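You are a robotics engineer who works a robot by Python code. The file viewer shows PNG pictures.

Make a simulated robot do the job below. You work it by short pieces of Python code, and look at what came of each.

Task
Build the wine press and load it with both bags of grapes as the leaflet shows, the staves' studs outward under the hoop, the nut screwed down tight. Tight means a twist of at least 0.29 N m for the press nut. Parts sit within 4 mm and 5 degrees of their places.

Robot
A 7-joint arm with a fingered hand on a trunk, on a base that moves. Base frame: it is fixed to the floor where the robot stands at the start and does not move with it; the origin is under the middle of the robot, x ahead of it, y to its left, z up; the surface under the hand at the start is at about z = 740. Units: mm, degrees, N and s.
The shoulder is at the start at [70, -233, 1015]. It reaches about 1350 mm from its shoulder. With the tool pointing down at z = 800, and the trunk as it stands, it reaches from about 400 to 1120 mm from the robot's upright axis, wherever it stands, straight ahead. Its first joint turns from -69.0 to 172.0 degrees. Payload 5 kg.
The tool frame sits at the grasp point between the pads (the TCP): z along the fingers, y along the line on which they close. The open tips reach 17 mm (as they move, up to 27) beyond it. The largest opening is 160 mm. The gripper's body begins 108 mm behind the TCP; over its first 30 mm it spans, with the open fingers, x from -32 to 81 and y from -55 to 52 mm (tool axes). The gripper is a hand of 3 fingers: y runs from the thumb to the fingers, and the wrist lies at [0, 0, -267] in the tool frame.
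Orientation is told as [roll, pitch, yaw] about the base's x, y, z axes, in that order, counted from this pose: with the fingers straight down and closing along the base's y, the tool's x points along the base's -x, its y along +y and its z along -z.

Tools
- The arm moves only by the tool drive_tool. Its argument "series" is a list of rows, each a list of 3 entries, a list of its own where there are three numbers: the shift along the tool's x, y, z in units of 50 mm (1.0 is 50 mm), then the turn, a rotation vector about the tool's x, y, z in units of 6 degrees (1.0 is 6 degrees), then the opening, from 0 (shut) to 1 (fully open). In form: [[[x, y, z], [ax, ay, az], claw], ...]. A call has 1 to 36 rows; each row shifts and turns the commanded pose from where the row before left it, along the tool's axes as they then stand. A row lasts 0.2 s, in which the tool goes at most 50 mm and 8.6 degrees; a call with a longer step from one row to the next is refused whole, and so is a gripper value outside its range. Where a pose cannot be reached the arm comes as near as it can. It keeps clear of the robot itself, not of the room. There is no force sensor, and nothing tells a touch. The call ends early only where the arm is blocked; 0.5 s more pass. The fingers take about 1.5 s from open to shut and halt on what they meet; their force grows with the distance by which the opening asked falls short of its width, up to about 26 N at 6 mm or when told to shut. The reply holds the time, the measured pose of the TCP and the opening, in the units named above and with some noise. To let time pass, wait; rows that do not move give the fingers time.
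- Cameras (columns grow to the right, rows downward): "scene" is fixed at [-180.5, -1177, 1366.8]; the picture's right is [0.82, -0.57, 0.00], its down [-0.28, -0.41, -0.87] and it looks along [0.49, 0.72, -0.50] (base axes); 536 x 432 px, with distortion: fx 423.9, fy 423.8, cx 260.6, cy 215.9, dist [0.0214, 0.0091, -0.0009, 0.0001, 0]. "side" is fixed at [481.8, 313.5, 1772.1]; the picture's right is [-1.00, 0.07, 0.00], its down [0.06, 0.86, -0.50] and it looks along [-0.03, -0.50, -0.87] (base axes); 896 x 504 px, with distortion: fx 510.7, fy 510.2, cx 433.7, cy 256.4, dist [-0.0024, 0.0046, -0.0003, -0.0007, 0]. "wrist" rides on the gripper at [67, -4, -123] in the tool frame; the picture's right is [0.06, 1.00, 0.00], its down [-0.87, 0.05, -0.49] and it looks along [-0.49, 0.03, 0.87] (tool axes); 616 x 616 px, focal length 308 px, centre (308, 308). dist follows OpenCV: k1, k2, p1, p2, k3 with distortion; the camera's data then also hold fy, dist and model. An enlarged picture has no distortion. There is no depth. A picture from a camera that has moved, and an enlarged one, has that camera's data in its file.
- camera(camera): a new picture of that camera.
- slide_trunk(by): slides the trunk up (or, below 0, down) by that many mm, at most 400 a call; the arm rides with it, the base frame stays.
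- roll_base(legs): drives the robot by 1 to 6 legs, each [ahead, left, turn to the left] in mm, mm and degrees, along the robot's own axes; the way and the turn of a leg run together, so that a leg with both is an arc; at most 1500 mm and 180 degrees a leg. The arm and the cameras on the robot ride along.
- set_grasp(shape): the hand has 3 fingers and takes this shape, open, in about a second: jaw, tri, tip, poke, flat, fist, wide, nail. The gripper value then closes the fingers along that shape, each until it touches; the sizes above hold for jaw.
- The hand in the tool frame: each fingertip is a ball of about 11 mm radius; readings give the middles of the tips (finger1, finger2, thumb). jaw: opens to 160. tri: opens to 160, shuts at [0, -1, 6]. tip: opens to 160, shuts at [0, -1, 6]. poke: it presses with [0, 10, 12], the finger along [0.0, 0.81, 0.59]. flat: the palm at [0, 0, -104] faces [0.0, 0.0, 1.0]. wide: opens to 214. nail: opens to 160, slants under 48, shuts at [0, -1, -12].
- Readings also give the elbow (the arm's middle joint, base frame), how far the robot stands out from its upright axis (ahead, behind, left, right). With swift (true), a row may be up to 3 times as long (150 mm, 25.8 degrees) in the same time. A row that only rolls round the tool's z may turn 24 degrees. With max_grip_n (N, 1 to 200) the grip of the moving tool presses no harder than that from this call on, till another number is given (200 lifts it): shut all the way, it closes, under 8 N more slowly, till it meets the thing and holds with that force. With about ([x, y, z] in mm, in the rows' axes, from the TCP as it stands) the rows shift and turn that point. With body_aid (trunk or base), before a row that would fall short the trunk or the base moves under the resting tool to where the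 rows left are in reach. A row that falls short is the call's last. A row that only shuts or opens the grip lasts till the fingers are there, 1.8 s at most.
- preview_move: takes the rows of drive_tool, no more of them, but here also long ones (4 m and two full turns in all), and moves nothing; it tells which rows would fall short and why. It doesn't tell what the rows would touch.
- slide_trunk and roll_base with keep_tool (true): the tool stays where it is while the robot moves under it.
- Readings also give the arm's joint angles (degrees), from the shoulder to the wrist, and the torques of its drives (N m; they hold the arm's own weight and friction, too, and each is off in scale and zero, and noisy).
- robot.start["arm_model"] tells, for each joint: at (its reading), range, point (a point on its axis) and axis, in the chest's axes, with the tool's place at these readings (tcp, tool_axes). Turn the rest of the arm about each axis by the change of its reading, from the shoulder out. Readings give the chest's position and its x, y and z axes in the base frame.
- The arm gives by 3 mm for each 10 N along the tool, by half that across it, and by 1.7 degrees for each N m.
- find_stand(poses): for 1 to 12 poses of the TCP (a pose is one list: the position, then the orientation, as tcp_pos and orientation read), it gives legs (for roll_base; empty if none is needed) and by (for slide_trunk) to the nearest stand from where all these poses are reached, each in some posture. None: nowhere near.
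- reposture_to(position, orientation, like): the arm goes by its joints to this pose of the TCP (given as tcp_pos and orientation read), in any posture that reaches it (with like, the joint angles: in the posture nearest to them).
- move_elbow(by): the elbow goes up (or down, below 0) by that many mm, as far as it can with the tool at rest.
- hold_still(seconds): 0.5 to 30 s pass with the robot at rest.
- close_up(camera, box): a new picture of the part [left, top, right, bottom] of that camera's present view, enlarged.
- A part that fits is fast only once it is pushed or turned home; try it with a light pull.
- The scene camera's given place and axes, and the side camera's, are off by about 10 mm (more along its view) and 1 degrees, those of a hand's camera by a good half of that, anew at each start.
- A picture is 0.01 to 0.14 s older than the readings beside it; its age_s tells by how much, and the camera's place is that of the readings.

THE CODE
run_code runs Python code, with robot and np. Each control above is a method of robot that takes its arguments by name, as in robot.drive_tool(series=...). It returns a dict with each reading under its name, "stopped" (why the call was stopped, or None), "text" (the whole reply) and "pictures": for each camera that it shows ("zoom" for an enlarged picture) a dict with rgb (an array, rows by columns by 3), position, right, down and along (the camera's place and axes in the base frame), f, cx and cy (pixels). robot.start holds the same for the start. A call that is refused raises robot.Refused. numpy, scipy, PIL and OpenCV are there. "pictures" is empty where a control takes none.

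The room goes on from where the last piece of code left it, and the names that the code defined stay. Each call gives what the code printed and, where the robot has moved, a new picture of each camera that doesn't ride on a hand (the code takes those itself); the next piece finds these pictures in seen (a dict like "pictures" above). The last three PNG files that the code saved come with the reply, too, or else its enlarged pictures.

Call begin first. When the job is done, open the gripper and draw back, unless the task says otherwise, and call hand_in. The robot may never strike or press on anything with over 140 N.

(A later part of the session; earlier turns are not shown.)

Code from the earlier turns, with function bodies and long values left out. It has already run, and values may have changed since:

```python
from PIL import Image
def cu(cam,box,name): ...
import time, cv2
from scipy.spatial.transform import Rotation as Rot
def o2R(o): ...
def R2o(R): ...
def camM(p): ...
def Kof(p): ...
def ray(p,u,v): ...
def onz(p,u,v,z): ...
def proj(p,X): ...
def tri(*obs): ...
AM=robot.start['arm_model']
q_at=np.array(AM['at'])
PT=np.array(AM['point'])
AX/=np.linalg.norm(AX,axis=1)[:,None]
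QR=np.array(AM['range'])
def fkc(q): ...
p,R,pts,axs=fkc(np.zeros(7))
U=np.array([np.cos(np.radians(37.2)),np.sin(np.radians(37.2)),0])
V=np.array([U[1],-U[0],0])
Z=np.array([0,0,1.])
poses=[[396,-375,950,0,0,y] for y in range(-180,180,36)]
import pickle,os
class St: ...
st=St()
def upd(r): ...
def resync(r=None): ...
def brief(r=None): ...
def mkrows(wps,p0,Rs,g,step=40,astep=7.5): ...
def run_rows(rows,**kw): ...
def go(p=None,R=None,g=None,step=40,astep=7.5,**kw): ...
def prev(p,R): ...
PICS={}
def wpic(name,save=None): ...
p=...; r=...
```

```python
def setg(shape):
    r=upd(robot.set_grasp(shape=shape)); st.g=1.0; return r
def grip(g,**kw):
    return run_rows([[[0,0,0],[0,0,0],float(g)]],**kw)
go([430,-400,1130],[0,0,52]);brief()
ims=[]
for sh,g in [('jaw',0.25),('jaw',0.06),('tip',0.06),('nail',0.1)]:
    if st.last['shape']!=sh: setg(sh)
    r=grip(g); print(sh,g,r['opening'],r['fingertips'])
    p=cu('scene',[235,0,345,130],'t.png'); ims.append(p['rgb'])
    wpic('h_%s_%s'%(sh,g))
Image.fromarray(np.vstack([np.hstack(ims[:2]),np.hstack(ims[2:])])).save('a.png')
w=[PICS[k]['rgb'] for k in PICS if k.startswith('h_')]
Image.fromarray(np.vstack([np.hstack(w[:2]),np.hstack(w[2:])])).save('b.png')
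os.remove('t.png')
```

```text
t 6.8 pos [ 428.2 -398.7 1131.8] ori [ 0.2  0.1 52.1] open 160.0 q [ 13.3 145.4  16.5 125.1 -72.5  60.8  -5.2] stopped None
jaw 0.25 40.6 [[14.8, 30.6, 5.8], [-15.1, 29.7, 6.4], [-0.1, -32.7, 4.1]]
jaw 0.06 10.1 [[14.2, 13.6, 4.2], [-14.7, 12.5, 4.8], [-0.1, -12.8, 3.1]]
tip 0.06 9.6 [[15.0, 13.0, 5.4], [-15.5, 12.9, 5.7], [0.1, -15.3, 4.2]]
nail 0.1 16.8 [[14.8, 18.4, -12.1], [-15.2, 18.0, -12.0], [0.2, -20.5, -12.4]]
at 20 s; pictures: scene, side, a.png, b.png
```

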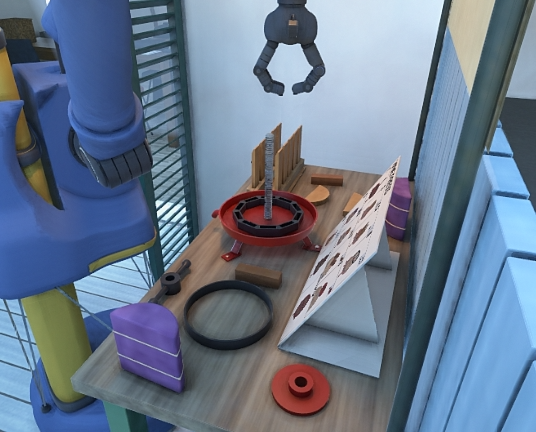

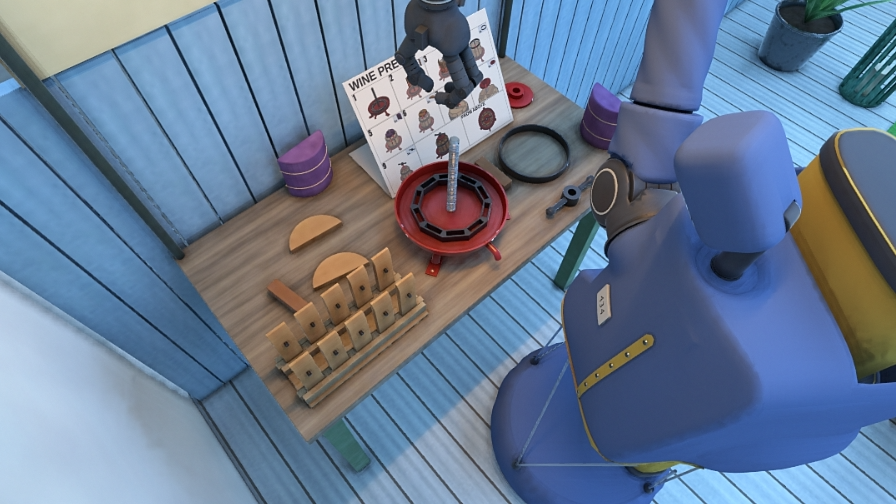

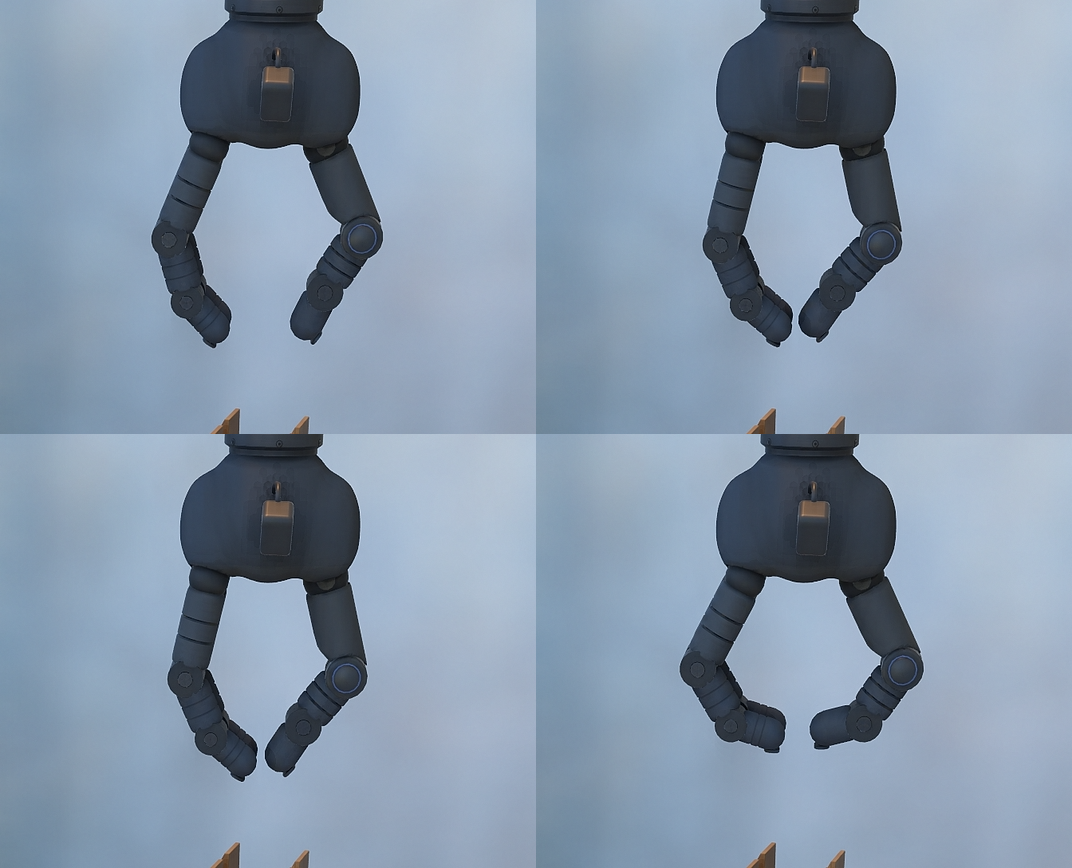

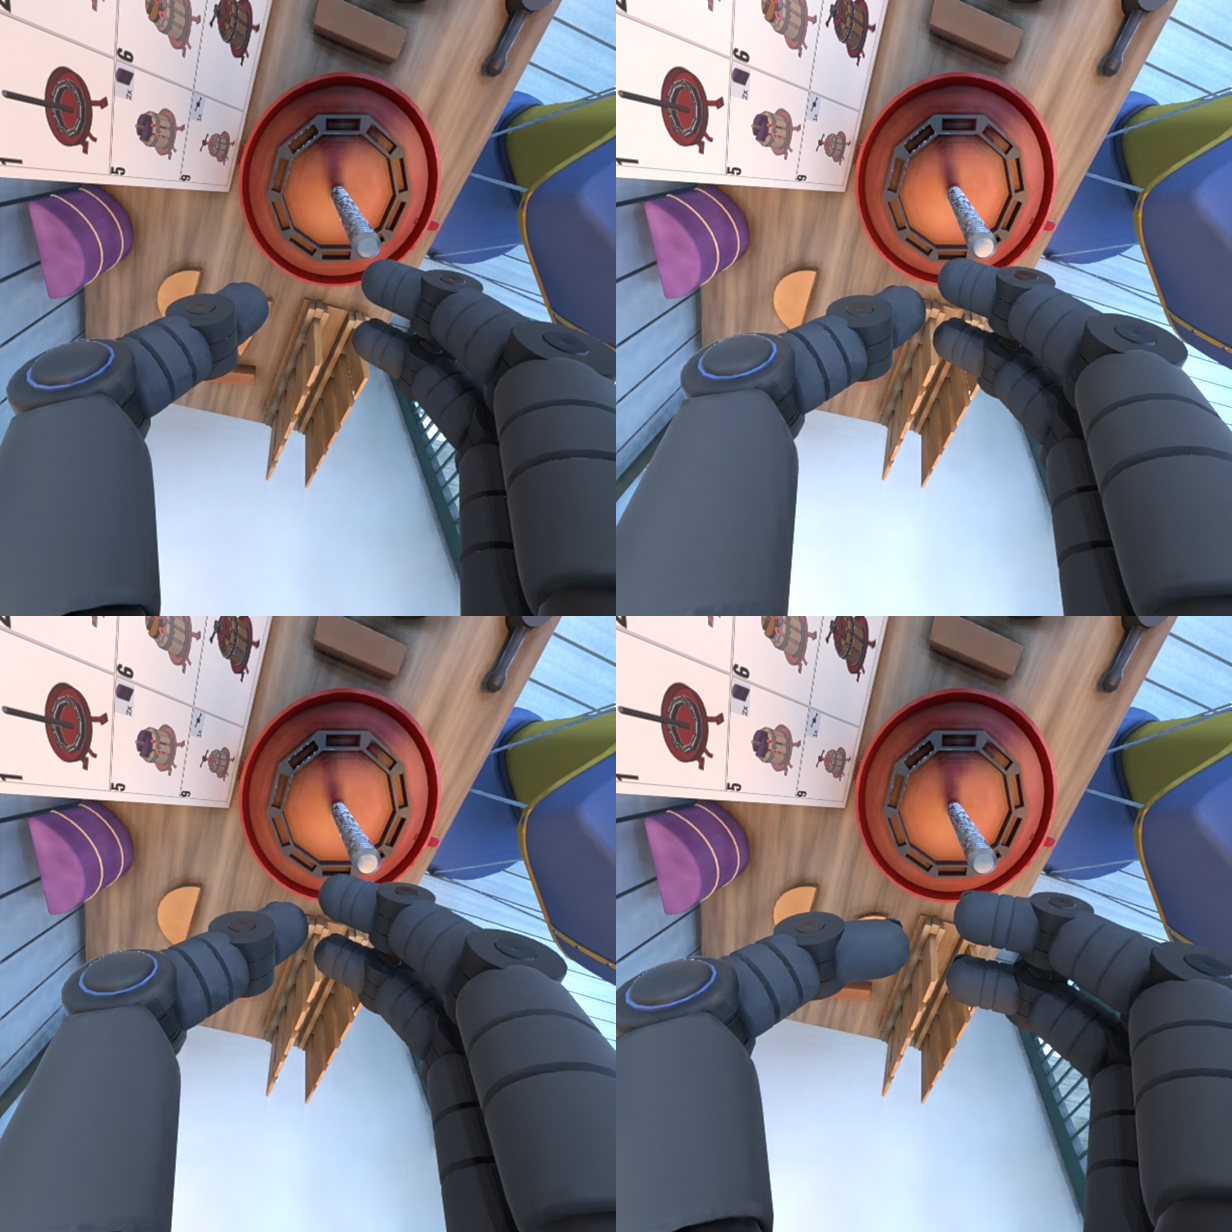

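```python
from scipy.optimize import least_squares
setg('jaw')
def rotm(a,th):
    K=np.array([[0,-a[2],a[1]],[a[2],0,-a[0]],[-a[1],a[0],0]]);return np.eye(3)+np.sin(th)*K+(1-np.cos(th))*K@K
TCP0=np.array(AM['tcp']);TA0=Rot.from_matrix(np.array(AM['tool_axes']).T).as_matrix()
def fkc(q):
    R=np.eye(3);t=np.zeros(3);pts=[];axs=[]
    for i in range(7):
        pts.append(R@PT[i]+t);axs.append(R@AX[i])
        Ri=rotm(AX[i],np.radians(q[i]-q_at[i]))
        t=t+R@(PT[i]-Ri@PT[i]);R=R@Ri
    return R@TCP0+t,R@TA0,np.array(pts),np.array(axs)
def ik(p,R,q0,stand=(0,0,0,1013),it=80):
    Rb=rotm(Z,np.radians(stand[2]));pc=Rb.T@(np.array(p)-[stand[0],stand[1],stand[3]]);Rc=Rb.T@R
    q=np.array(q0,float);mid=QR.mean(1);half=(QR[:,1]-QR[:,0])/2
    for k in range(it):
        pp,RR,pts,axs=fkc(q)
        e=np.r_[(pc-pp)/400,Rot.from_matrix(Rc@RR.T).as_rotvec()]
        J=np.r_[np.cross(axs,pp-pts).T/400,axs.T]
        Ji=J.T@np.linalg.inv(J@J.T+1e-4*np.eye(6))
        s=(q-mid)/half
        dq=Ji@e+(np.eye(7)-Ji@J)@(-0.3*np.clip(s,-1,1)**5)*(k<it-10)
        m=np.abs(dq).max()
        if m>0.3:dq*=0.3/m
        q=q+np.degrees(dq)
    mar=np.minimum(q-QR[:,0],QR[:,1]-q)
    return q,mar,np.linalg.norm(e),Rb@pts[3]+[stand[0],stand[1],stand[3]]
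q0=np.array(st.last['joint angles'])
W={'press':([396,-375,940],37),'pressH':([396,-375,1130],37),'rack':([600,-80,880],37),'hoop':([145,-587,760],37),'bagA':([747,-525,840],37),'bagB':([-52,-644,840],37),'plate':([158,-810,760],37),'nut':([89,-428,760],37),'blk':([772,-201,760],37)}
for stand in [(0,0,0,1013),(0,0,0,1200),(-120,160,0,1013),(-120,160,0,1200),(-120,160,-25,1200),(-120,160,-25,1350),(-20,230,-50,1300)]:
    print(stand)
    for k,(p,y) in W.items():
        q,mar,e,el=ik(p,o2R([0,0,y]),q0,stand)
        print('   ',k,np.round(q),round(mar[:6].min()),round(e,3),np.round(el))
```

```text
(0, 0, 0, 1013)
    press [  8. 131.  16. 144. -64.  41.  30.] 0 0.0 [  53. -645. 1393.]
    pressH [ 16. 143.  19. 129. -74.  62.  13.] 4 0.0 [ -23. -554. 1464.]
    rack [-41. 153.  57. 123. -59.  32.  55.] -6 0.0 [ 420. -452. 1393.]
    hoop [ 50. 142. -65. 149. -63.  14. -19.] -5 0.0 [-247. -600. 1297.]
    bagA [-35. 136.  21.  97. -61.  33.   2.] 11 0.0 [ 335. -605. 1336.]
    bagB [ 50. 169. -79. 140. -60.  26. -55.] -22 0.0 [-347. -370. 1368.]
    plate [ 41. 138. -71. 121. -57.  20. -42.] 9 0.0 [-183. -630. 1318.]
    nut [ 57. 144. -53. 171. -65.  19.   4.] -27 0.0 [-284. -585. 1271.]
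    blk [-53. 151.  44. 104. -58.  25.  32.] -4 0.0 [ 485. -475. 1301.]
(0, 0, 0, 1200)
    press [-14. 125.  12. 150. -57.  12.  35.] -6 0.0 [ 185. -681. 1515.]
    pressH [  8. 131.  16. 144. -64.  41.  30.] 0 0.0 [  52. -644. 1581.]
    rack [-55. 157.  50. 125. -52.  13.  58.] -10 0.0 [ 514. -424. 1484.]
    hoop [ 27. 126. -84. 144. -33. -13. -24.] 0 0.0 [ -65. -703. 1474.]
    bagA [-50. 134.  21.  98. -50.  22.   6.] 13 0.0 [ 394. -623. 1435.]
    bagB [ -19.  135. -109.  140.   31.    2.  -52.] 4 0.0 [ 175. -647. 1562.]
    plate [ 31. 126. -85. 118. -35.   8. -39.] 21 0.0 [ -83. -706. 1459.]
    nut [ 11. 118. -86. 160. -19. -40. -22.] -16 0.0 [  26. -740. 1432.]
    blk [-65. 154.  38. 102. -46.  14.  34.] -7 0.0 [ 549. -450. 1392.]
(-120, 160, 0, 1013)
    press [  1. 133.   1. 122. -66.  37.   3.] 14 0.0 [ -23. -477. 1400.]
    pressH [  5. 146.   3. 109. -75.  55. -11.] 1 0.0 [ -55. -380. 1483.]
    rack [-41. 146.  44. 109. -64.  33.  30.] 1 0.0 [ 282. -358. 1363.]
    hoop [ 34. 132. -58. 125. -58.  19. -28.] 15 0.0 [-232. -508. 1317.]
    bagA [-49. 144.  13.  64. -57.  50. -17.] 3 0.0 [ 319. -392. 1288.]
    bagB [ 47. 148. -71. 121. -64.  27. -52.] -1 0.0 [-379. -391. 1340.]
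    plate [ 18. 126. -60.  94. -51.  32. -46.] 21 0.0 [-132. -538. 1314.]
    nut [ 43. 135. -57. 147. -61.  14. -12.] -3 0.0 [-294. -483. 1309.]
    blk [-56. 150.  35.  82. -58.  34.  11.] -3 0.0 [ 376. -327. 1273.]
(-120, 160, 0, 1200)
    press [-12. 123.  -1. 127. -58.  18.   8.] 17 0.0 [  48. -536. 1499.]
    pressH [  1. 133.   1. 122. -66.  37.   3.] 14 0.0 [ -24. -476. 1589.]
    rack [-55. 146.  42. 112. -55.  17.  33.] 1 0.0 [ 355. -363. 1456.]
    hoop [ 27. 119. -71. 122. -43.   4. -27.] 22 0.0 [-151. -574. 1428.]
    bagA [-61. 140.  16.  66. -45.  40.  -8.] 5 0.0 [ 349. -419. 1384.]
    bagB [ 38. 138. -90. 122. -39.  13. -47.] 9 0.0 [-291. -471. 1514.]
    plate [ 18. 114. -68.  92. -41.  21. -43.] 33 0.0 [-100. -594. 1397.]
    nut [ 26. 121. -73. 142. -41. -11. -16.] 2 0.0 [-156. -567. 1440.]
    blk [-68. 151.  33.  81. -47.  25.  15.] -4 0.0 [ 425. -322. 1358.]
(-120, 160, -25, 1200)
    press [-48. 143.  40. 115. -58.  21.   7.] 4 0.0 [  35. -518. 1493.]
    pressH [-33. 145.  42. 110. -66.  38.   2.] 2 0.0 [ -27. -468. 1585.]
    rack [-58. 177.  48.  97. -46.  27.  31.] -30 0.0 [ 290. -284. 1476.]
    hoop [-38. 119.   6. 117. -48.   5. -21.] 27 0.0 [-179. -603. 1398.]
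    bagA [-73. 176.  13.  47. -25.  58.   6.] -29 0.0 [ 326. -337. 1331.]
    bagB [ 10. 118. -40. 121. -52.  10. -40.] 23 0.0 [-379. -527. 1452.]
    plate [-48. 122.   5.  88. -43.  23. -39.] 18 0.0 [-128. -608. 1381.]
    nut [-38. 119.   6. 137. -49.  -7.  -6.] 7 0.0 [-182. -602. 1399.]
    blk [-73. 186.  31.  62. -37.  41.  17.] -39 0.0 [ 371. -230. 1330.]
(-120, 160, -25, 1350)
    press [-60. 144.  37. 114. -50.  10.   8.] 3 0.0 [  96. -533. 1564.]
    pressH [-44. 143.  41. 115. -59.  24.   7.] 4 0.0 [  20. -511. 1663.]
    rack [-68. 181.  41.  94. -40.  19.  32.] -34 0.0 [ 341. -270. 1532.]
    hoop [-60. 124.   8. 110. -32.  -0. -20.] 6 0.0 [ -79. -618. 1482.]
    bagA [-85. 177.  10.  40. -18.  54.  11.] -30 0.0 [ 343. -337. 1367.]
    bagB [  2. 106. -41. 116. -48.  -1. -43.] 28 0.0 [-364. -581. 1484.]
    plate [-67. 127.   6.  81. -26.  22. -31.] -1 0.0 [ -49. -619. 1454.]
    nut [-63. 125.   9. 128. -32. -17. -10.] 3 0.0 [ -65. -618. 1472.]
    blk [-86. 189.  28.  52. -35.  37.  16.] -42 0.0 [ 390. -217. 1358.]
(-20, 230, -50, 1300)
    press [-60. 162.  45. 107. -49.  18.  -3.] -15 0.0 [  48. -433. 1551.]
    pressH [-47. 160.  51. 107. -57.  32.  -5.] -13 0.0 [ -15. -389. 1650.]
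    rack [-61. 197.  47.  95. -35.  23.  26.] -50 0.0 [ 303. -205. 1536.]
    hoop [-68. 141.  27. 101. -39.   9. -31.] -2 0.0 [-132. -514. 1439.]
    bagA [-90. 198.  -0.  22.   1.  68.  22.] -51 0.0 [ 326. -265. 1266.]
    bagB [-50. 126.  12. 105. -43.  12. -47.] 16 0.0 [-315. -472. 1493.]
    plate [-79. 147.  29.  64. -41.  30. -48.] -13 0.0 [ -70. -522. 1367.]
    nut [-65. 139.  24. 122. -39.  -6. -21.] 1 0.0 [-163. -511. 1454.]
    blk [-80. 209.  26.  53. -28.  42.  16.] -62 0.0 [ 378. -154. 1348.]
at 21 s; pictures: scene, side
```

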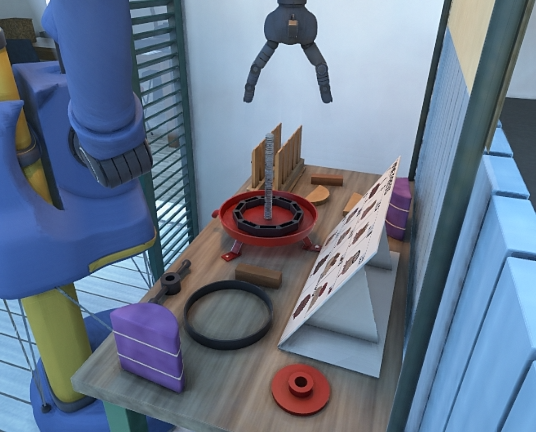

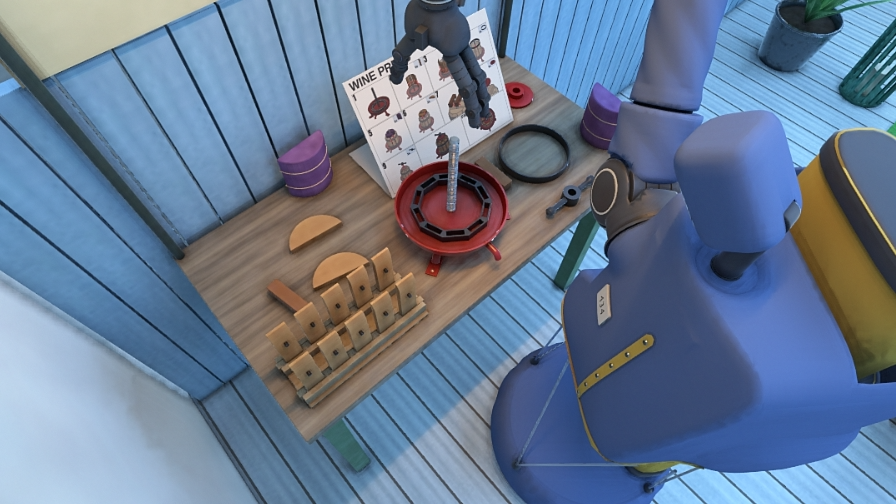

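```python
t0=time.time()
W={'press':([396,-375,940],37),'pressH':([396,-375,1130],37),'rack1':([690,20,880],37),'rack1H':([690,20,1050],37),'rack2':([490,-130,880],37),'hoop':([145,-587,760],37),'bagA':([747,-525,840],37),'blk':([772,-201,760],37)}
res=[]
for u in [-50,100]:
  for v in [-120,-220]:
    for h in [10,25,40]:
      for zc in [1100,1250]:
        b=u*U+v*V;stand=(b[0],b[1],h,zc)
        m=[]
        for k,(p,y) in W.items():
            q,mar,e,el=ik(p,o2R([0,0,y]),q0,stand,it=30)
            m.append(round(mar[:6].min()) if e<0.01 else -99)
        res.append((min(m),u,v,h,zc,m))
for x in sorted(res,reverse=True)[:14]:print(x)
print(time.time()-t0)
```

```text
(8, -50, -220, 25, 1250, [16, 10, 13, 11, 15, 12, 25, 8])
(6, 100, -220, 10, 1250, [15, 12, 8, 8, 8, 19, 17, 6])
(4, -50, -120, 25, 1250, [4, 7, 9, 9, 6, 9, 30, 10])
(3, 100, -220, 10, 1100, [14, 3, 8, 4, 7, 9, 21, 15])
(1, 100, -220, 25, 1250, [10, 1, 23, 19, 4, 4, 28, 26])
(1, -50, -220, 25, 1100, [12, 1, 12, 6, 14, 1, 26, 20])
(-1, 100, -120, 10, 1250, [2, 5, 4, 6, -1, 13, 29, 7])
(-3, 100, -120, 10, 1100, [4, 2, 6, 3, -3, 1, 23, 15])
(-4, -50, -220, 10, 1250, [19, 16, -4, -3, 15, 25, 4, -4])
(-5, -50, -120, 25, 1100, [5, 1, 9, 5, 5, -5, 26, 20])
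(-5, -50, -220, 40, 1250, [7, -3, 28, 20, 11, -5, 30, 12])
(-6, 100, -120, 25, 1250, [2, -3, 16, 16, -6, -3, 31, 27])
(-8, -50, -120, 10, 1250, [7, 10, -8, -6, 10, 13, 12, -2])
(-8, -50, -220, 10, 1100, [18, 7, -3, -8, 15, 16, 12, 4])
3.3599419593811035
at 21 s; pictures: none, as the robot has not moved
```

```python
print('shutter',onz(PICS['w1'],525,133,0),onz(PICS['w1'],552,228,0),'wall corner',onz(PICS['w1'],353,420,0))
def tilt(yaw,ty=0,tx=0):
    return o2R([0,0,yaw])@rotm([0,1,0],np.radians(ty))@rotm([1,0,0],np.radians(tx))
Rt=tilt(30,-70); print(Rt[:,2])
prev([620,-250,1330],Rt)
```

```text
shutter [312.48 385.92   0.  ] [644.85 639.51   0.  ] wall corner [1855.24  -40.29    0.  ]
[ 0.81  0.47 -0.34]
every row is in reach
fingertips at the last pose, as now bent (base frame): [[575.0, -170.0, 1314.0], [584.0, -165.0, 1342.0], [669.0, -326.0, 1329.0]]
at 21 s; pictures: scene, side
```

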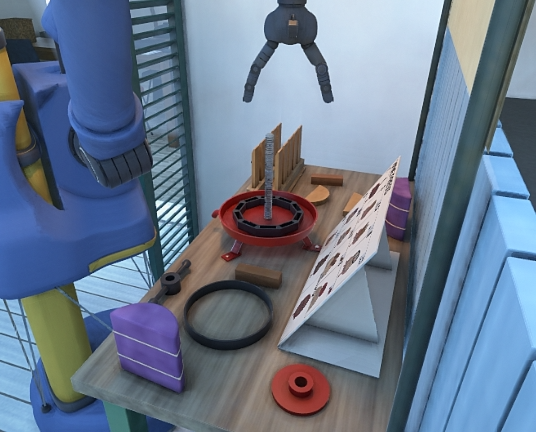

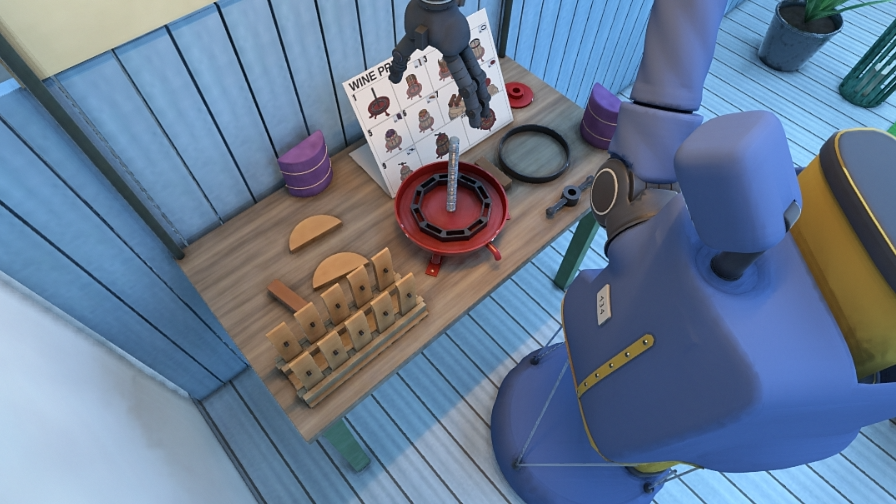

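```python
go([620,-250,1330],Rt);brief()
wpic('up1','a.png')
Rt2=tilt(85,-75)
prev([450,-130,1350],Rt2)
```

```text
t 23.1 pos [ 618.1 -248.4 1331.2] ori [  0.8 -69.7  29.3] open 159.9 q [ 10.9 120.5  36.5 127.2 -37.1  13.7  51.3] stopped None
every row is in reach
fingertips at the last pose, as now bent (base frame): [[359.0, -119.0, 1335.0], [360.0, -111.0, 1364.0], [541.0, -132.0, 1349.0]]
at 23 s; pictures: scene, side, a.png
```

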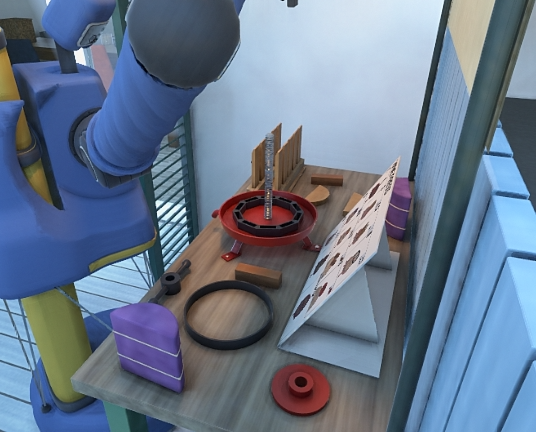

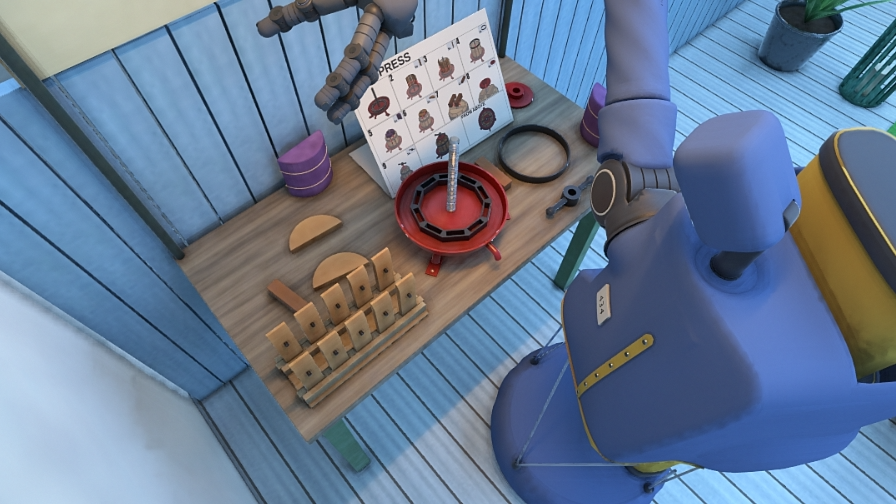

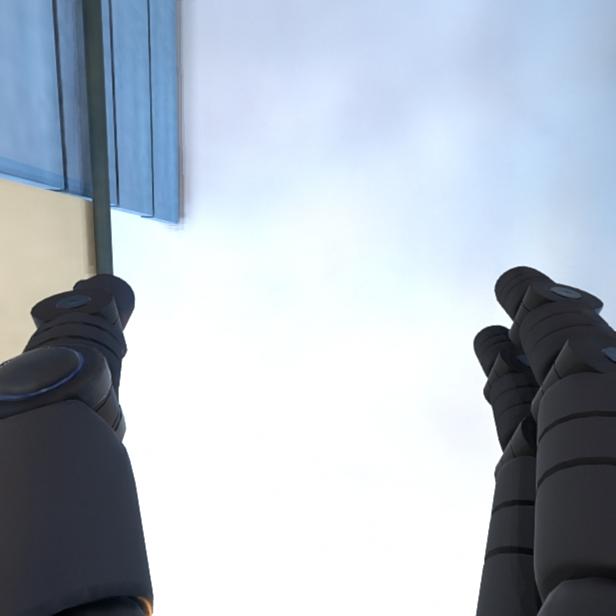

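```python
go([470,-380,1130],[0,0,37]);brief();print(st.last['elbow'])
r=upd(robot.slide_trunk(by=230));resync();brief()
r=upd(robot.roll_base(legs=[[-130,172,0],[0,0,20]]));resync();print(r['text'])
```

```text
t 25.6 pos [ 468.7 -379.3 1131.7] ori [ 0.4 -0.2 37.1] open 159.9 q [  7.2 144.1  22.  122.  -73.5  59.2  12.2] stopped None
[45.3, -551.9, 1476.8]
t 29.0 pos [ 468.4 -380.  1360.8] ori [ 0.3  0.  37.1] open 159.9 q [  6.9 144.1  22.5 122.  -74.   59.2  12.2] stopped None
t: 32.1
tcp_pos: [441.6, -21.7, 1360.5]
orientation: [0.3, 0.1, 57.2]
opening: 159.9
shape: jaw
fingertips: [[14.8, 90.3, 5.7], [-15.0, 90.1, 5.6], [-0.5, -91.9, 4.7]]
joint angles: [6.9, 144.1, 22.5, 121.9, -74.1, 59.2, 12.1]
joint torques: [14.65, 18.91, 7.38, -15.53, 0.13, 0.02, 0.59]
elbow: [108.8, -326.6, 1709.1]
trunk travel left (down, up): [-633.0, 307.0]
robot x, y, heading: [-125.5, 172.3, 20.2]
stands out: [543.0, 280.0, 280.0, 655.0]
chest position: [-124.5, 167.4, 1242.2]
chest axes: [[0.9391, 0.3436, -0.002], [-0.3436, 0.9391, 0.0043], [0.0033, -0.0034, 1.0]]
at 32 s; pictures: scene, side
```

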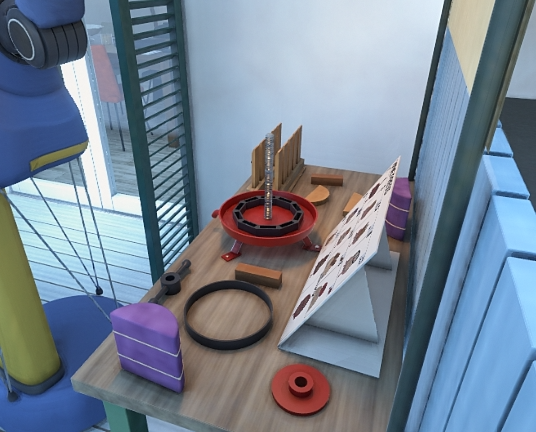

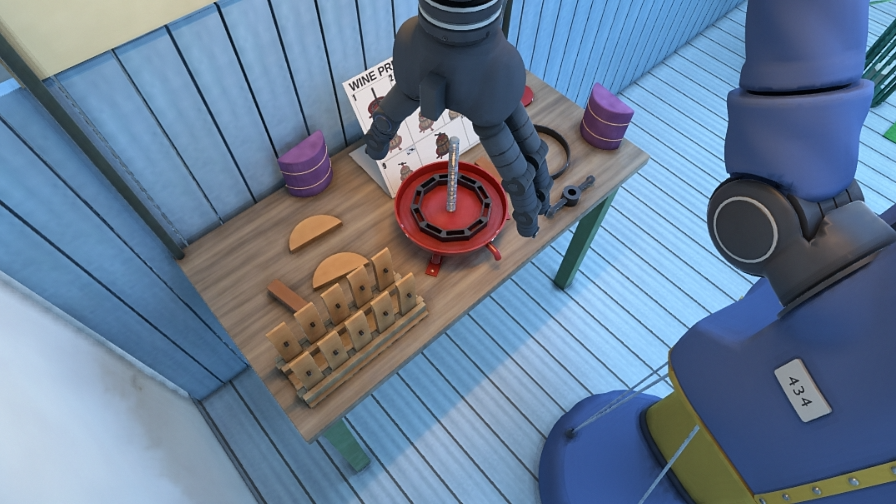

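```python
def settle(t=0.5):
    return upd(robot.hold_still(seconds=t))
def T(u,v,z): return u*U+v*V+z*Z
def uv(p): return np.array([p@U,p@V,p[2]])
go([400,-340,1200],[0,0,37])
plan=[([400,-370,1100],tilt(37)),([400,-370,1100],tilt(-10)),([400,-370,1100],tilt(-53)),([396,-375,1100],tilt(-90)),([330,-330,1100],tilt(-53,10)),
([300,-430,1100],tilt(37)),([340,-410,1100],tilt(37,25)),([400,-370,1100],tilt(85)),([400,-400,1100],tilt(127)),([430,-380,1100],tilt(170)),([470,-330,1100],tilt(205))]
for i,(p,R) in enumerate(plan):
    go(p,R);settle();print(i,st.mp-st.p,np.degrees(Rot.from_matrix(st.mR@st.R.T).as_rotvec()),st.last['joint angles'],st.last['elbow'])
    wpic('c%d'%i)
def sheet(keys,name,n=3,sc=0.7):
    ims=[cv2.resize(PICS[k]['rgb'],None,fx=sc,fy=sc,interpolation=cv2.INTER_AREA) for k in keys]
    while len(ims)%n: ims.append(ims[0]*0)
    Image.fromarray(np.vstack([np.hstack(ims[i:i+n]) for i in range(0,len(ims),n)])).save(name)
sheet(['c%d'%i for i in range(11)],'a.png',4,0.6)
```

```text
0 [1.  0.9 0.4] [-0.1 -0.2  0.1] [33.9, 133.8, -38.7, 128.5, -69.2, 28.8, 0.2] [-12.0, -481.4, 1570.7]
1 [-0.2 -0.1  0.8] [ 0.3  -0.05  0.  ] [36.0, 132.1, -38.5, 128.3, -72.1, 28.4, 46.7] [-13.2, -489.8, 1549.7]
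2 [ 1.3 -0.   0.1] [-0.06  0.08 -0.1 ] [34.8, 132.9, -38.6, 128.5, -70.7, 28.5, 90.1] [-8.1, -484.7, 1559.2]
3 [1.7 0.1 0.4] [0.1 0.  0.1] [36.6, 132.4, -39.2, 128.2, -72.4, 28.4, 126.0] [-16.8, -491.0, 1551.5]
4 [0.8 0.4 0.9] [ 0.04 -0.22 -0.03] [39.9, 135.6, -42.1, 132.8, -70.7, 38.2, 90.0] [-51.9, -485.5, 1553.7]
5 [ 1.  -1.5  0.1] [ 0.14 -0.02 -0.3 ] [44.2, 143.0, -52.2, 131.2, -68.9, 28.9, -10.7] [-125.1, -456.9, 1570.7]
6 [0.9 1.6 0.2] [0.2  0.03 0.02] [16.5, 134.5, -31.5, 127.8, -83.7, 29.0, -2.9] [87.4, -438.6, 1617.4]
7 [ 0.2 -0.4  0.2] [-0.23 -0.28 -0.1 ] [32.7, 135.1, -39.2, 128.7, -67.1, 28.9, -47.5] [-13.5, -470.3, 1580.6]
8 [ 0.7  0.2 -0.4] [ 0.06 -0.08 -0.1 ] [32.7, 136.0, -42.4, 125.9, -66.2, 29.3, -93.7] [-20.5, -467.7, 1584.9]
9 [-0.8  0.   0.2] [ 0.04  0.2  -0.2 ] [27.1, 135.7, -38.4, 124.9, -63.2, 30.2, -133.2] [17.6, -458.1, 1598.4]
10 [ 1.7  0.6 -1.1] [0.4  0.08 0.2 ] [19.3, 134.4, -30.3, 124.6, -60.5, 30.8, -161.6] [69.4, -445.2, 1612.7]
at 61 s; pictures: scene, side, a.png
```

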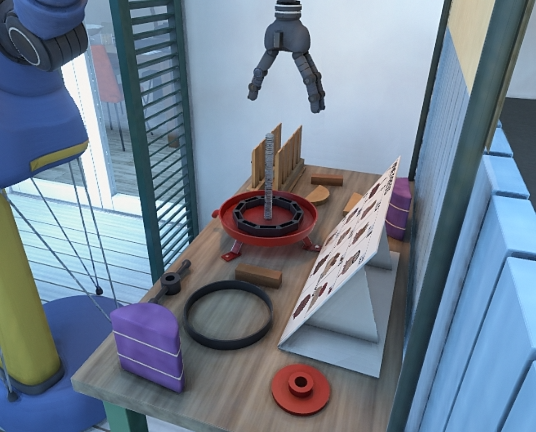

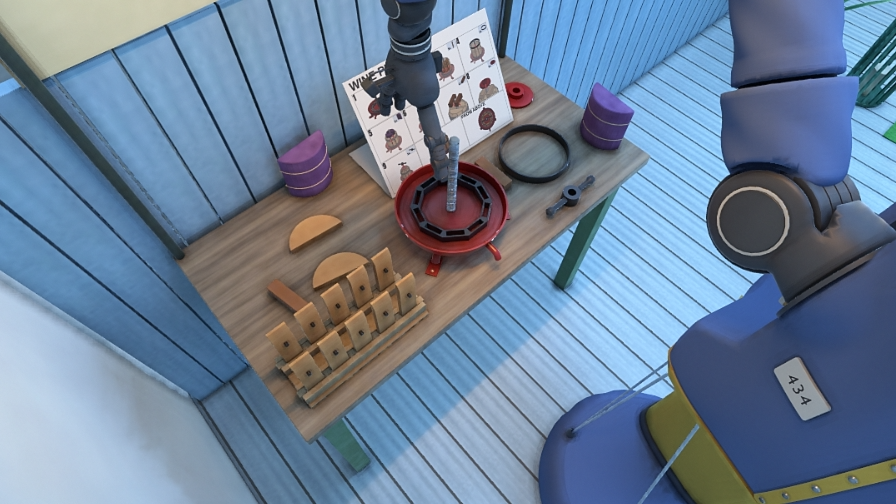

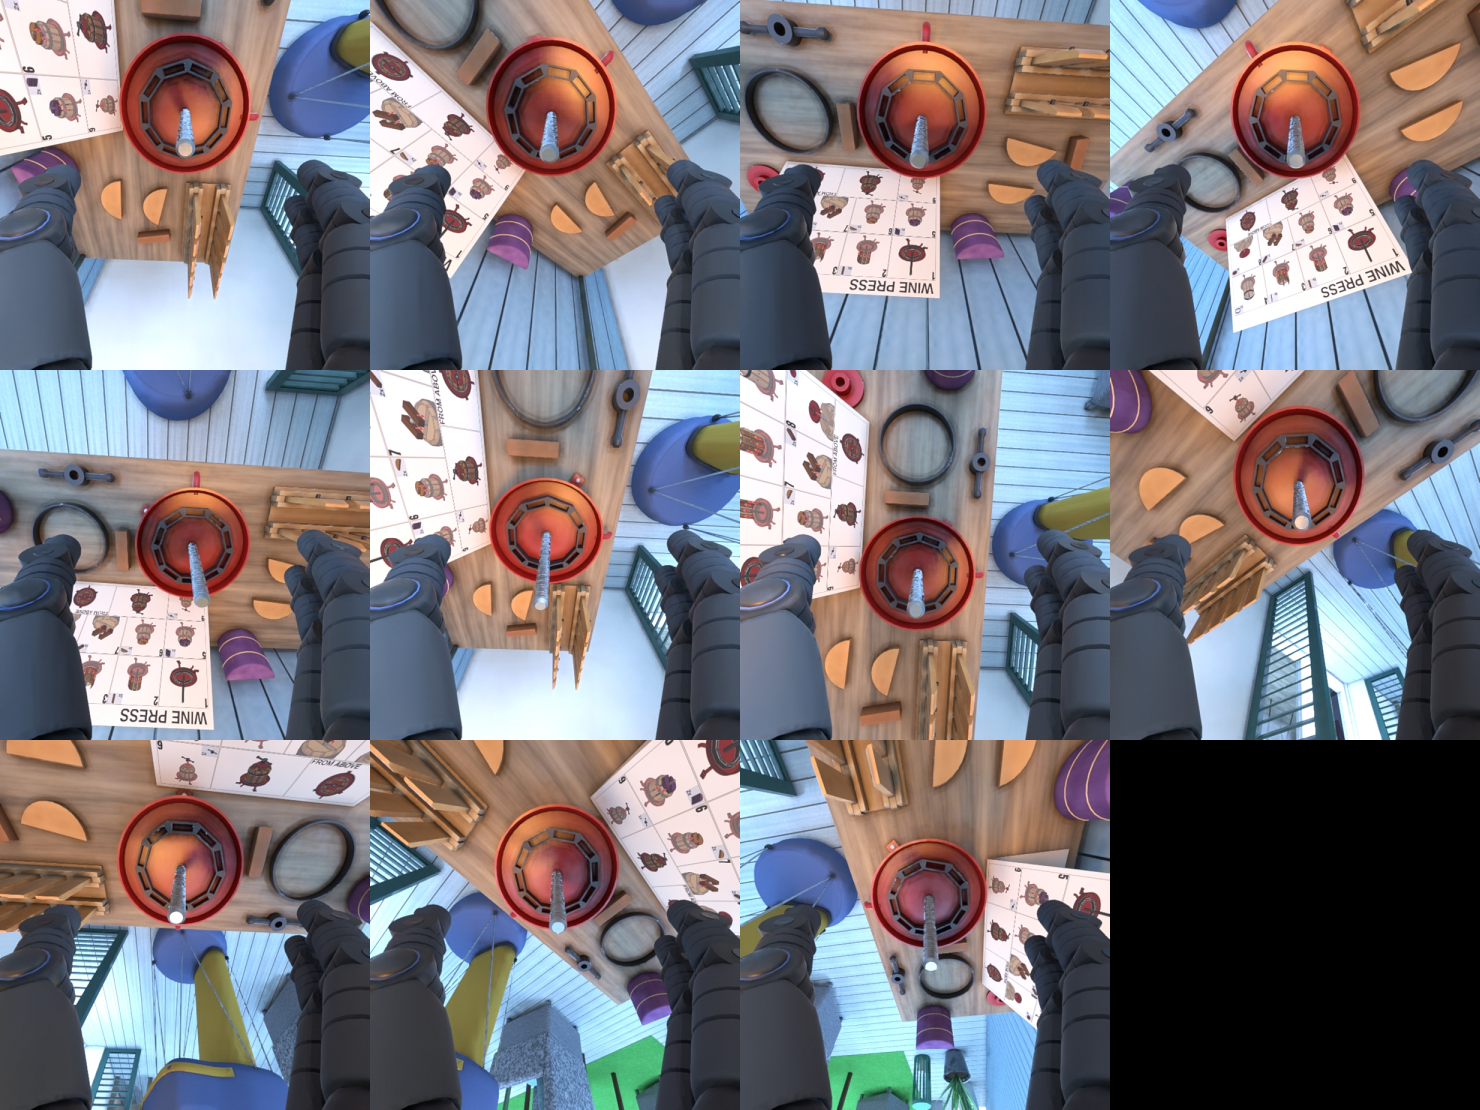

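```python
go([400,-370,1120],tilt(90)); go(T(-60,540,1090),tilt(-20)); go(T(-60,560,1075),tilt(-53,-20));settle();brief();print(st.last['elbow'])
p=wpic('c11','a.png')
```

```text
t 71.2 pos [ 291.7 -482.4 1073.8] ori [  0.4 -19.9 -53.1] open 159.9 q [ 55.9 144.4 -58.9 138.9 -70.1   4.6  79.5] stopped None
[-194.9, -472.4, 1505.5]
at 71 s; pictures: scene, side, a.png
```

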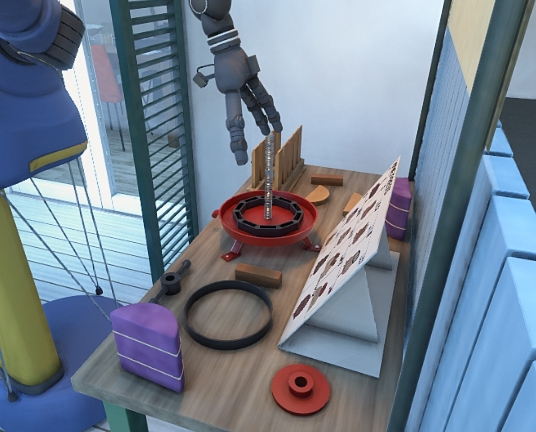

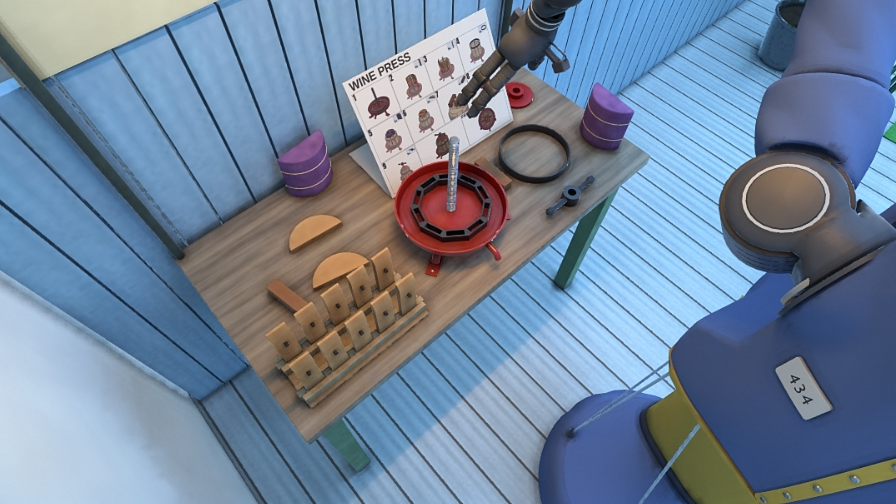

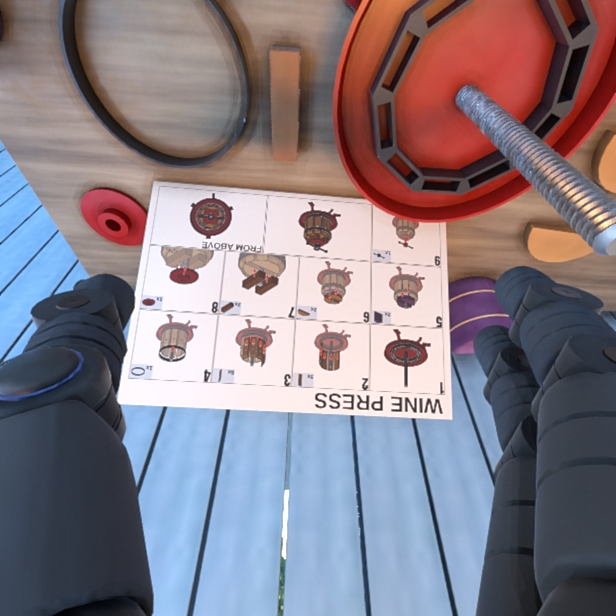

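```python
def cuw(box,name=None,rot=False):
    r=robot.close_up(camera='wrist',box=[int(b) for b in box]);p=r['pictures']['zoom']
    if name: Image.fromarray(p['rgb'][::-1,::-1] if rot else p['rgb']).save(name)
    return p
a=cuw([165,175,265,275])['rgb'][::-1,::-1];b=cuw([270,175,370,275])['rgb'][::-1,::-1]
c=cuw([360,230,460,330])['rgb'][::-1,::-1];d=cuw([285,230,385,330])['rgb'][::-1,::-1]
e=cuw([210,230,310,330])['rgb'][::-1,::-1];f=cuw([135,230,235,330])['rgb'][::-1,::-1]
Image.fromarray(np.hstack([b,a])).save('a.png');Image.fromarray(np.hstack([c,d])).save('b.png');Image.fromarray(np.hstack([e,f])).save('c.png')
```

```text
at 71 s; pictures: a.png, b.png, c.png
```

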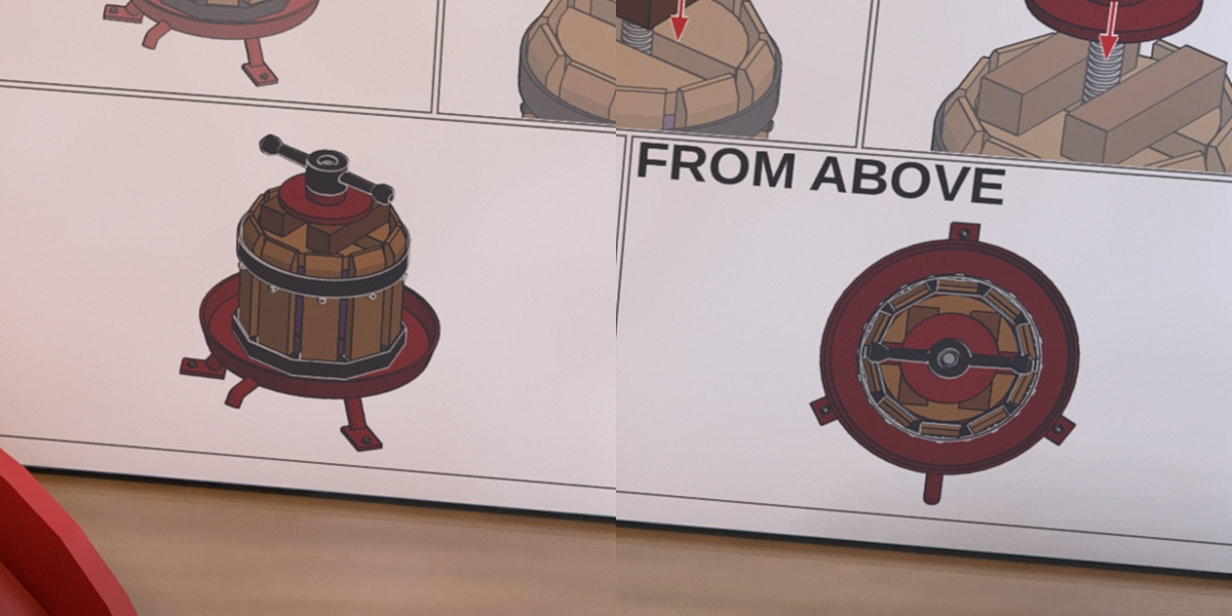

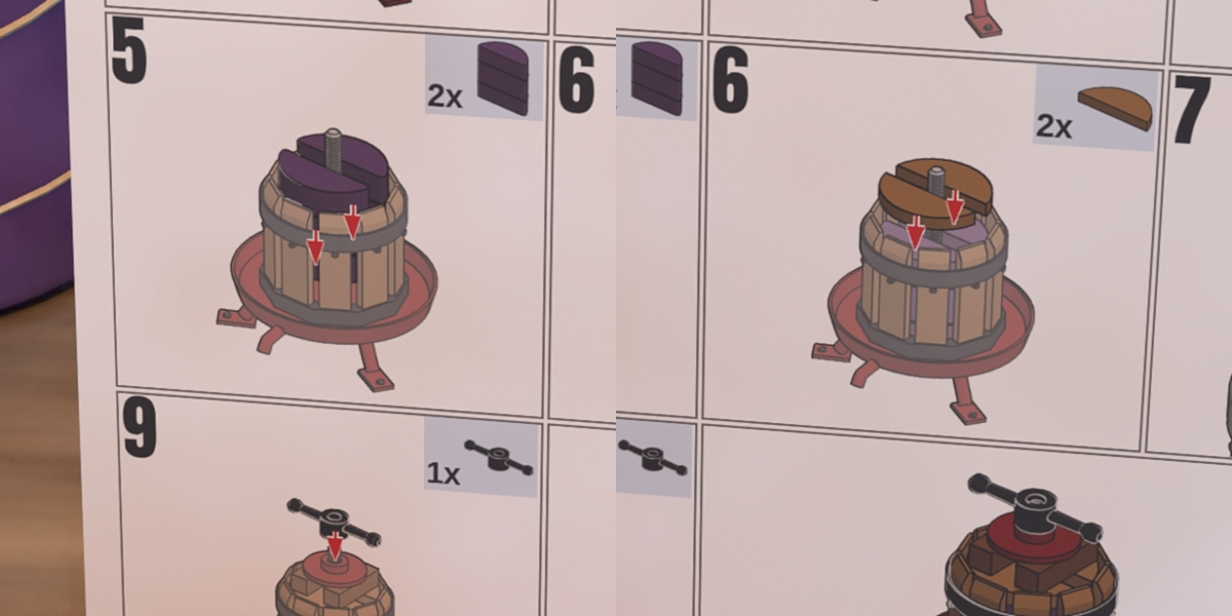

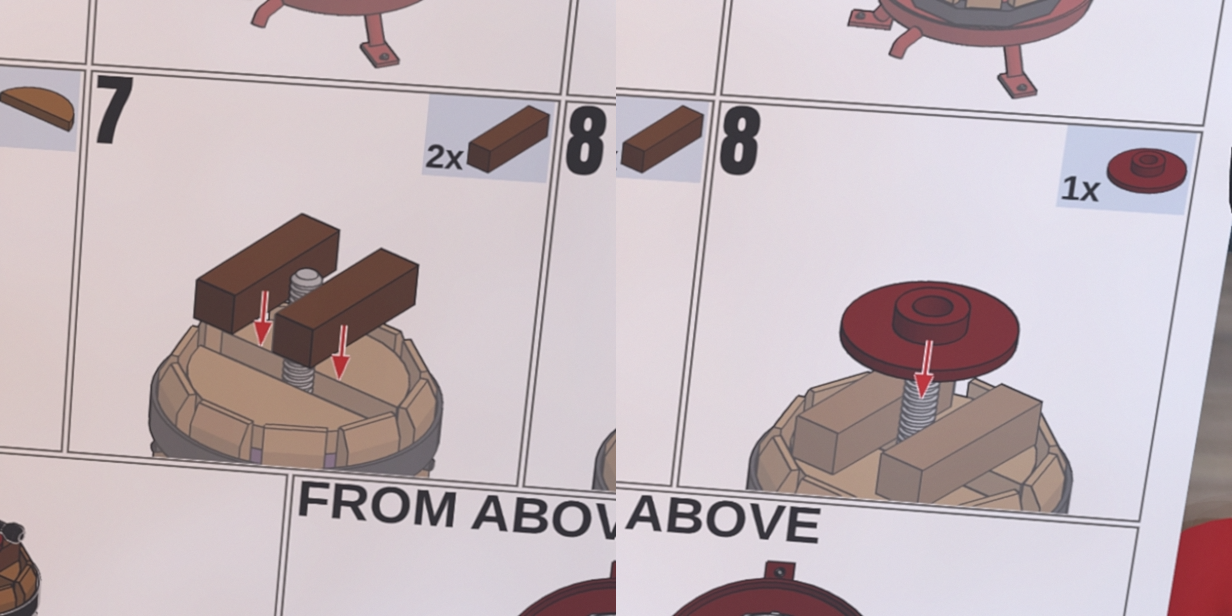

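```python
TOPV=cuw([180,185,242,247],'c.png',True)
a=cuw([280,305,380,405])['rgb'][::-1,::-1];b=cuw([205,300,305,400])['rgb'][::-1,::-1];c=cuw([120,295,220,395])['rgb'][::-1,::-1]
Image.fromarray(np.hstack([a,b,c])).save('a.png')
go(T(-60,540,1120),tilt(-53))
plan=[(T(250,520,1100),tilt(-20)),(T(300,430,1000),tilt(37)),(T(430,430,980),tilt(37)),(T(430,370,960),tilt(-53,-15)),(T(330,350,930),tilt(-53,-25)),(T(430,520,1000),tilt(-53)),(T(430,520,1000),tilt(37)),(T(430,520,980),tilt(127,-10))]
for i,(p,R) in enumerate(plan):
    go(p,R);settle();print(i,st.mp-st.p,np.degrees(Rot.from_matrix(st.mR@st.R.T).as_rotvec()),st.last['joint angles'],st.last['elbow'])
    wpic('r%d'%i)
sheet(['r%d'%i for i in range(8)],'b.png',4,0.7)
```

```text
0 [ 0.88 -0.05 -0.1 ] [ 0.07  0.19 -0.1 ] [14.5, 121.2, -11.7, 123.2, -76.4, 27.3, 69.5] [150.0, -489.6, 1525.9]
1 [1.96 0.63 0.9 ] [ 0.14 -0.02  0.  ] [-3.3, 120.3, -2.2, 132.4, -64.7, 17.8, 29.9] [232.7, -458.8, 1522.8]
2 [1.61 0.83 0.4 ] [0.08 0.06 0.  ] [-26.1, 128.3, 13.6, 121.2, -57.0, 19.6, 33.8] [342.4, -368.7, 1546.7]
3 [2.09 1.24 0.8 ] [0.02 0.14 0.27] [-35.9, 135.2, 25.2, 131.4, -64.3, 4.6, 141.2] [398.9, -289.6, 1553.8]
4 [11.24  4.67  4.  ] [1.2 0.9 0. ] [-34.5, 146.8, 13.7, 144.3, -56.4, -8.1, 154.9] [400.1, -199.7, 1615.2]
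5 [11.8   3.52 -0.5 ] [0.9 0.8 0.2] [-24.5, 128.7, 8.0, 110.4, -56.8, 25.9, 112.3] [334.8, -366.3, 1549.6]
6 [13.3   3.12 -0.6 ] [ 0.96  0.72 -0.5 ] [-23.6, 134.9, 0.7, 110.9, -47.1, 28.4, 25.6] [334.7, -327.0, 1589.8]
7 [12.7   4.82 -0.2 ] [ 0.54  0.78 -0.25] [-25.9, 134.8, -3.2, 106.8, -39.2, 37.8, -65.6] [346.2, -327.9, 1583.3]
at 96 s; pictures: scene, side, c.png, a.png, b.png
```

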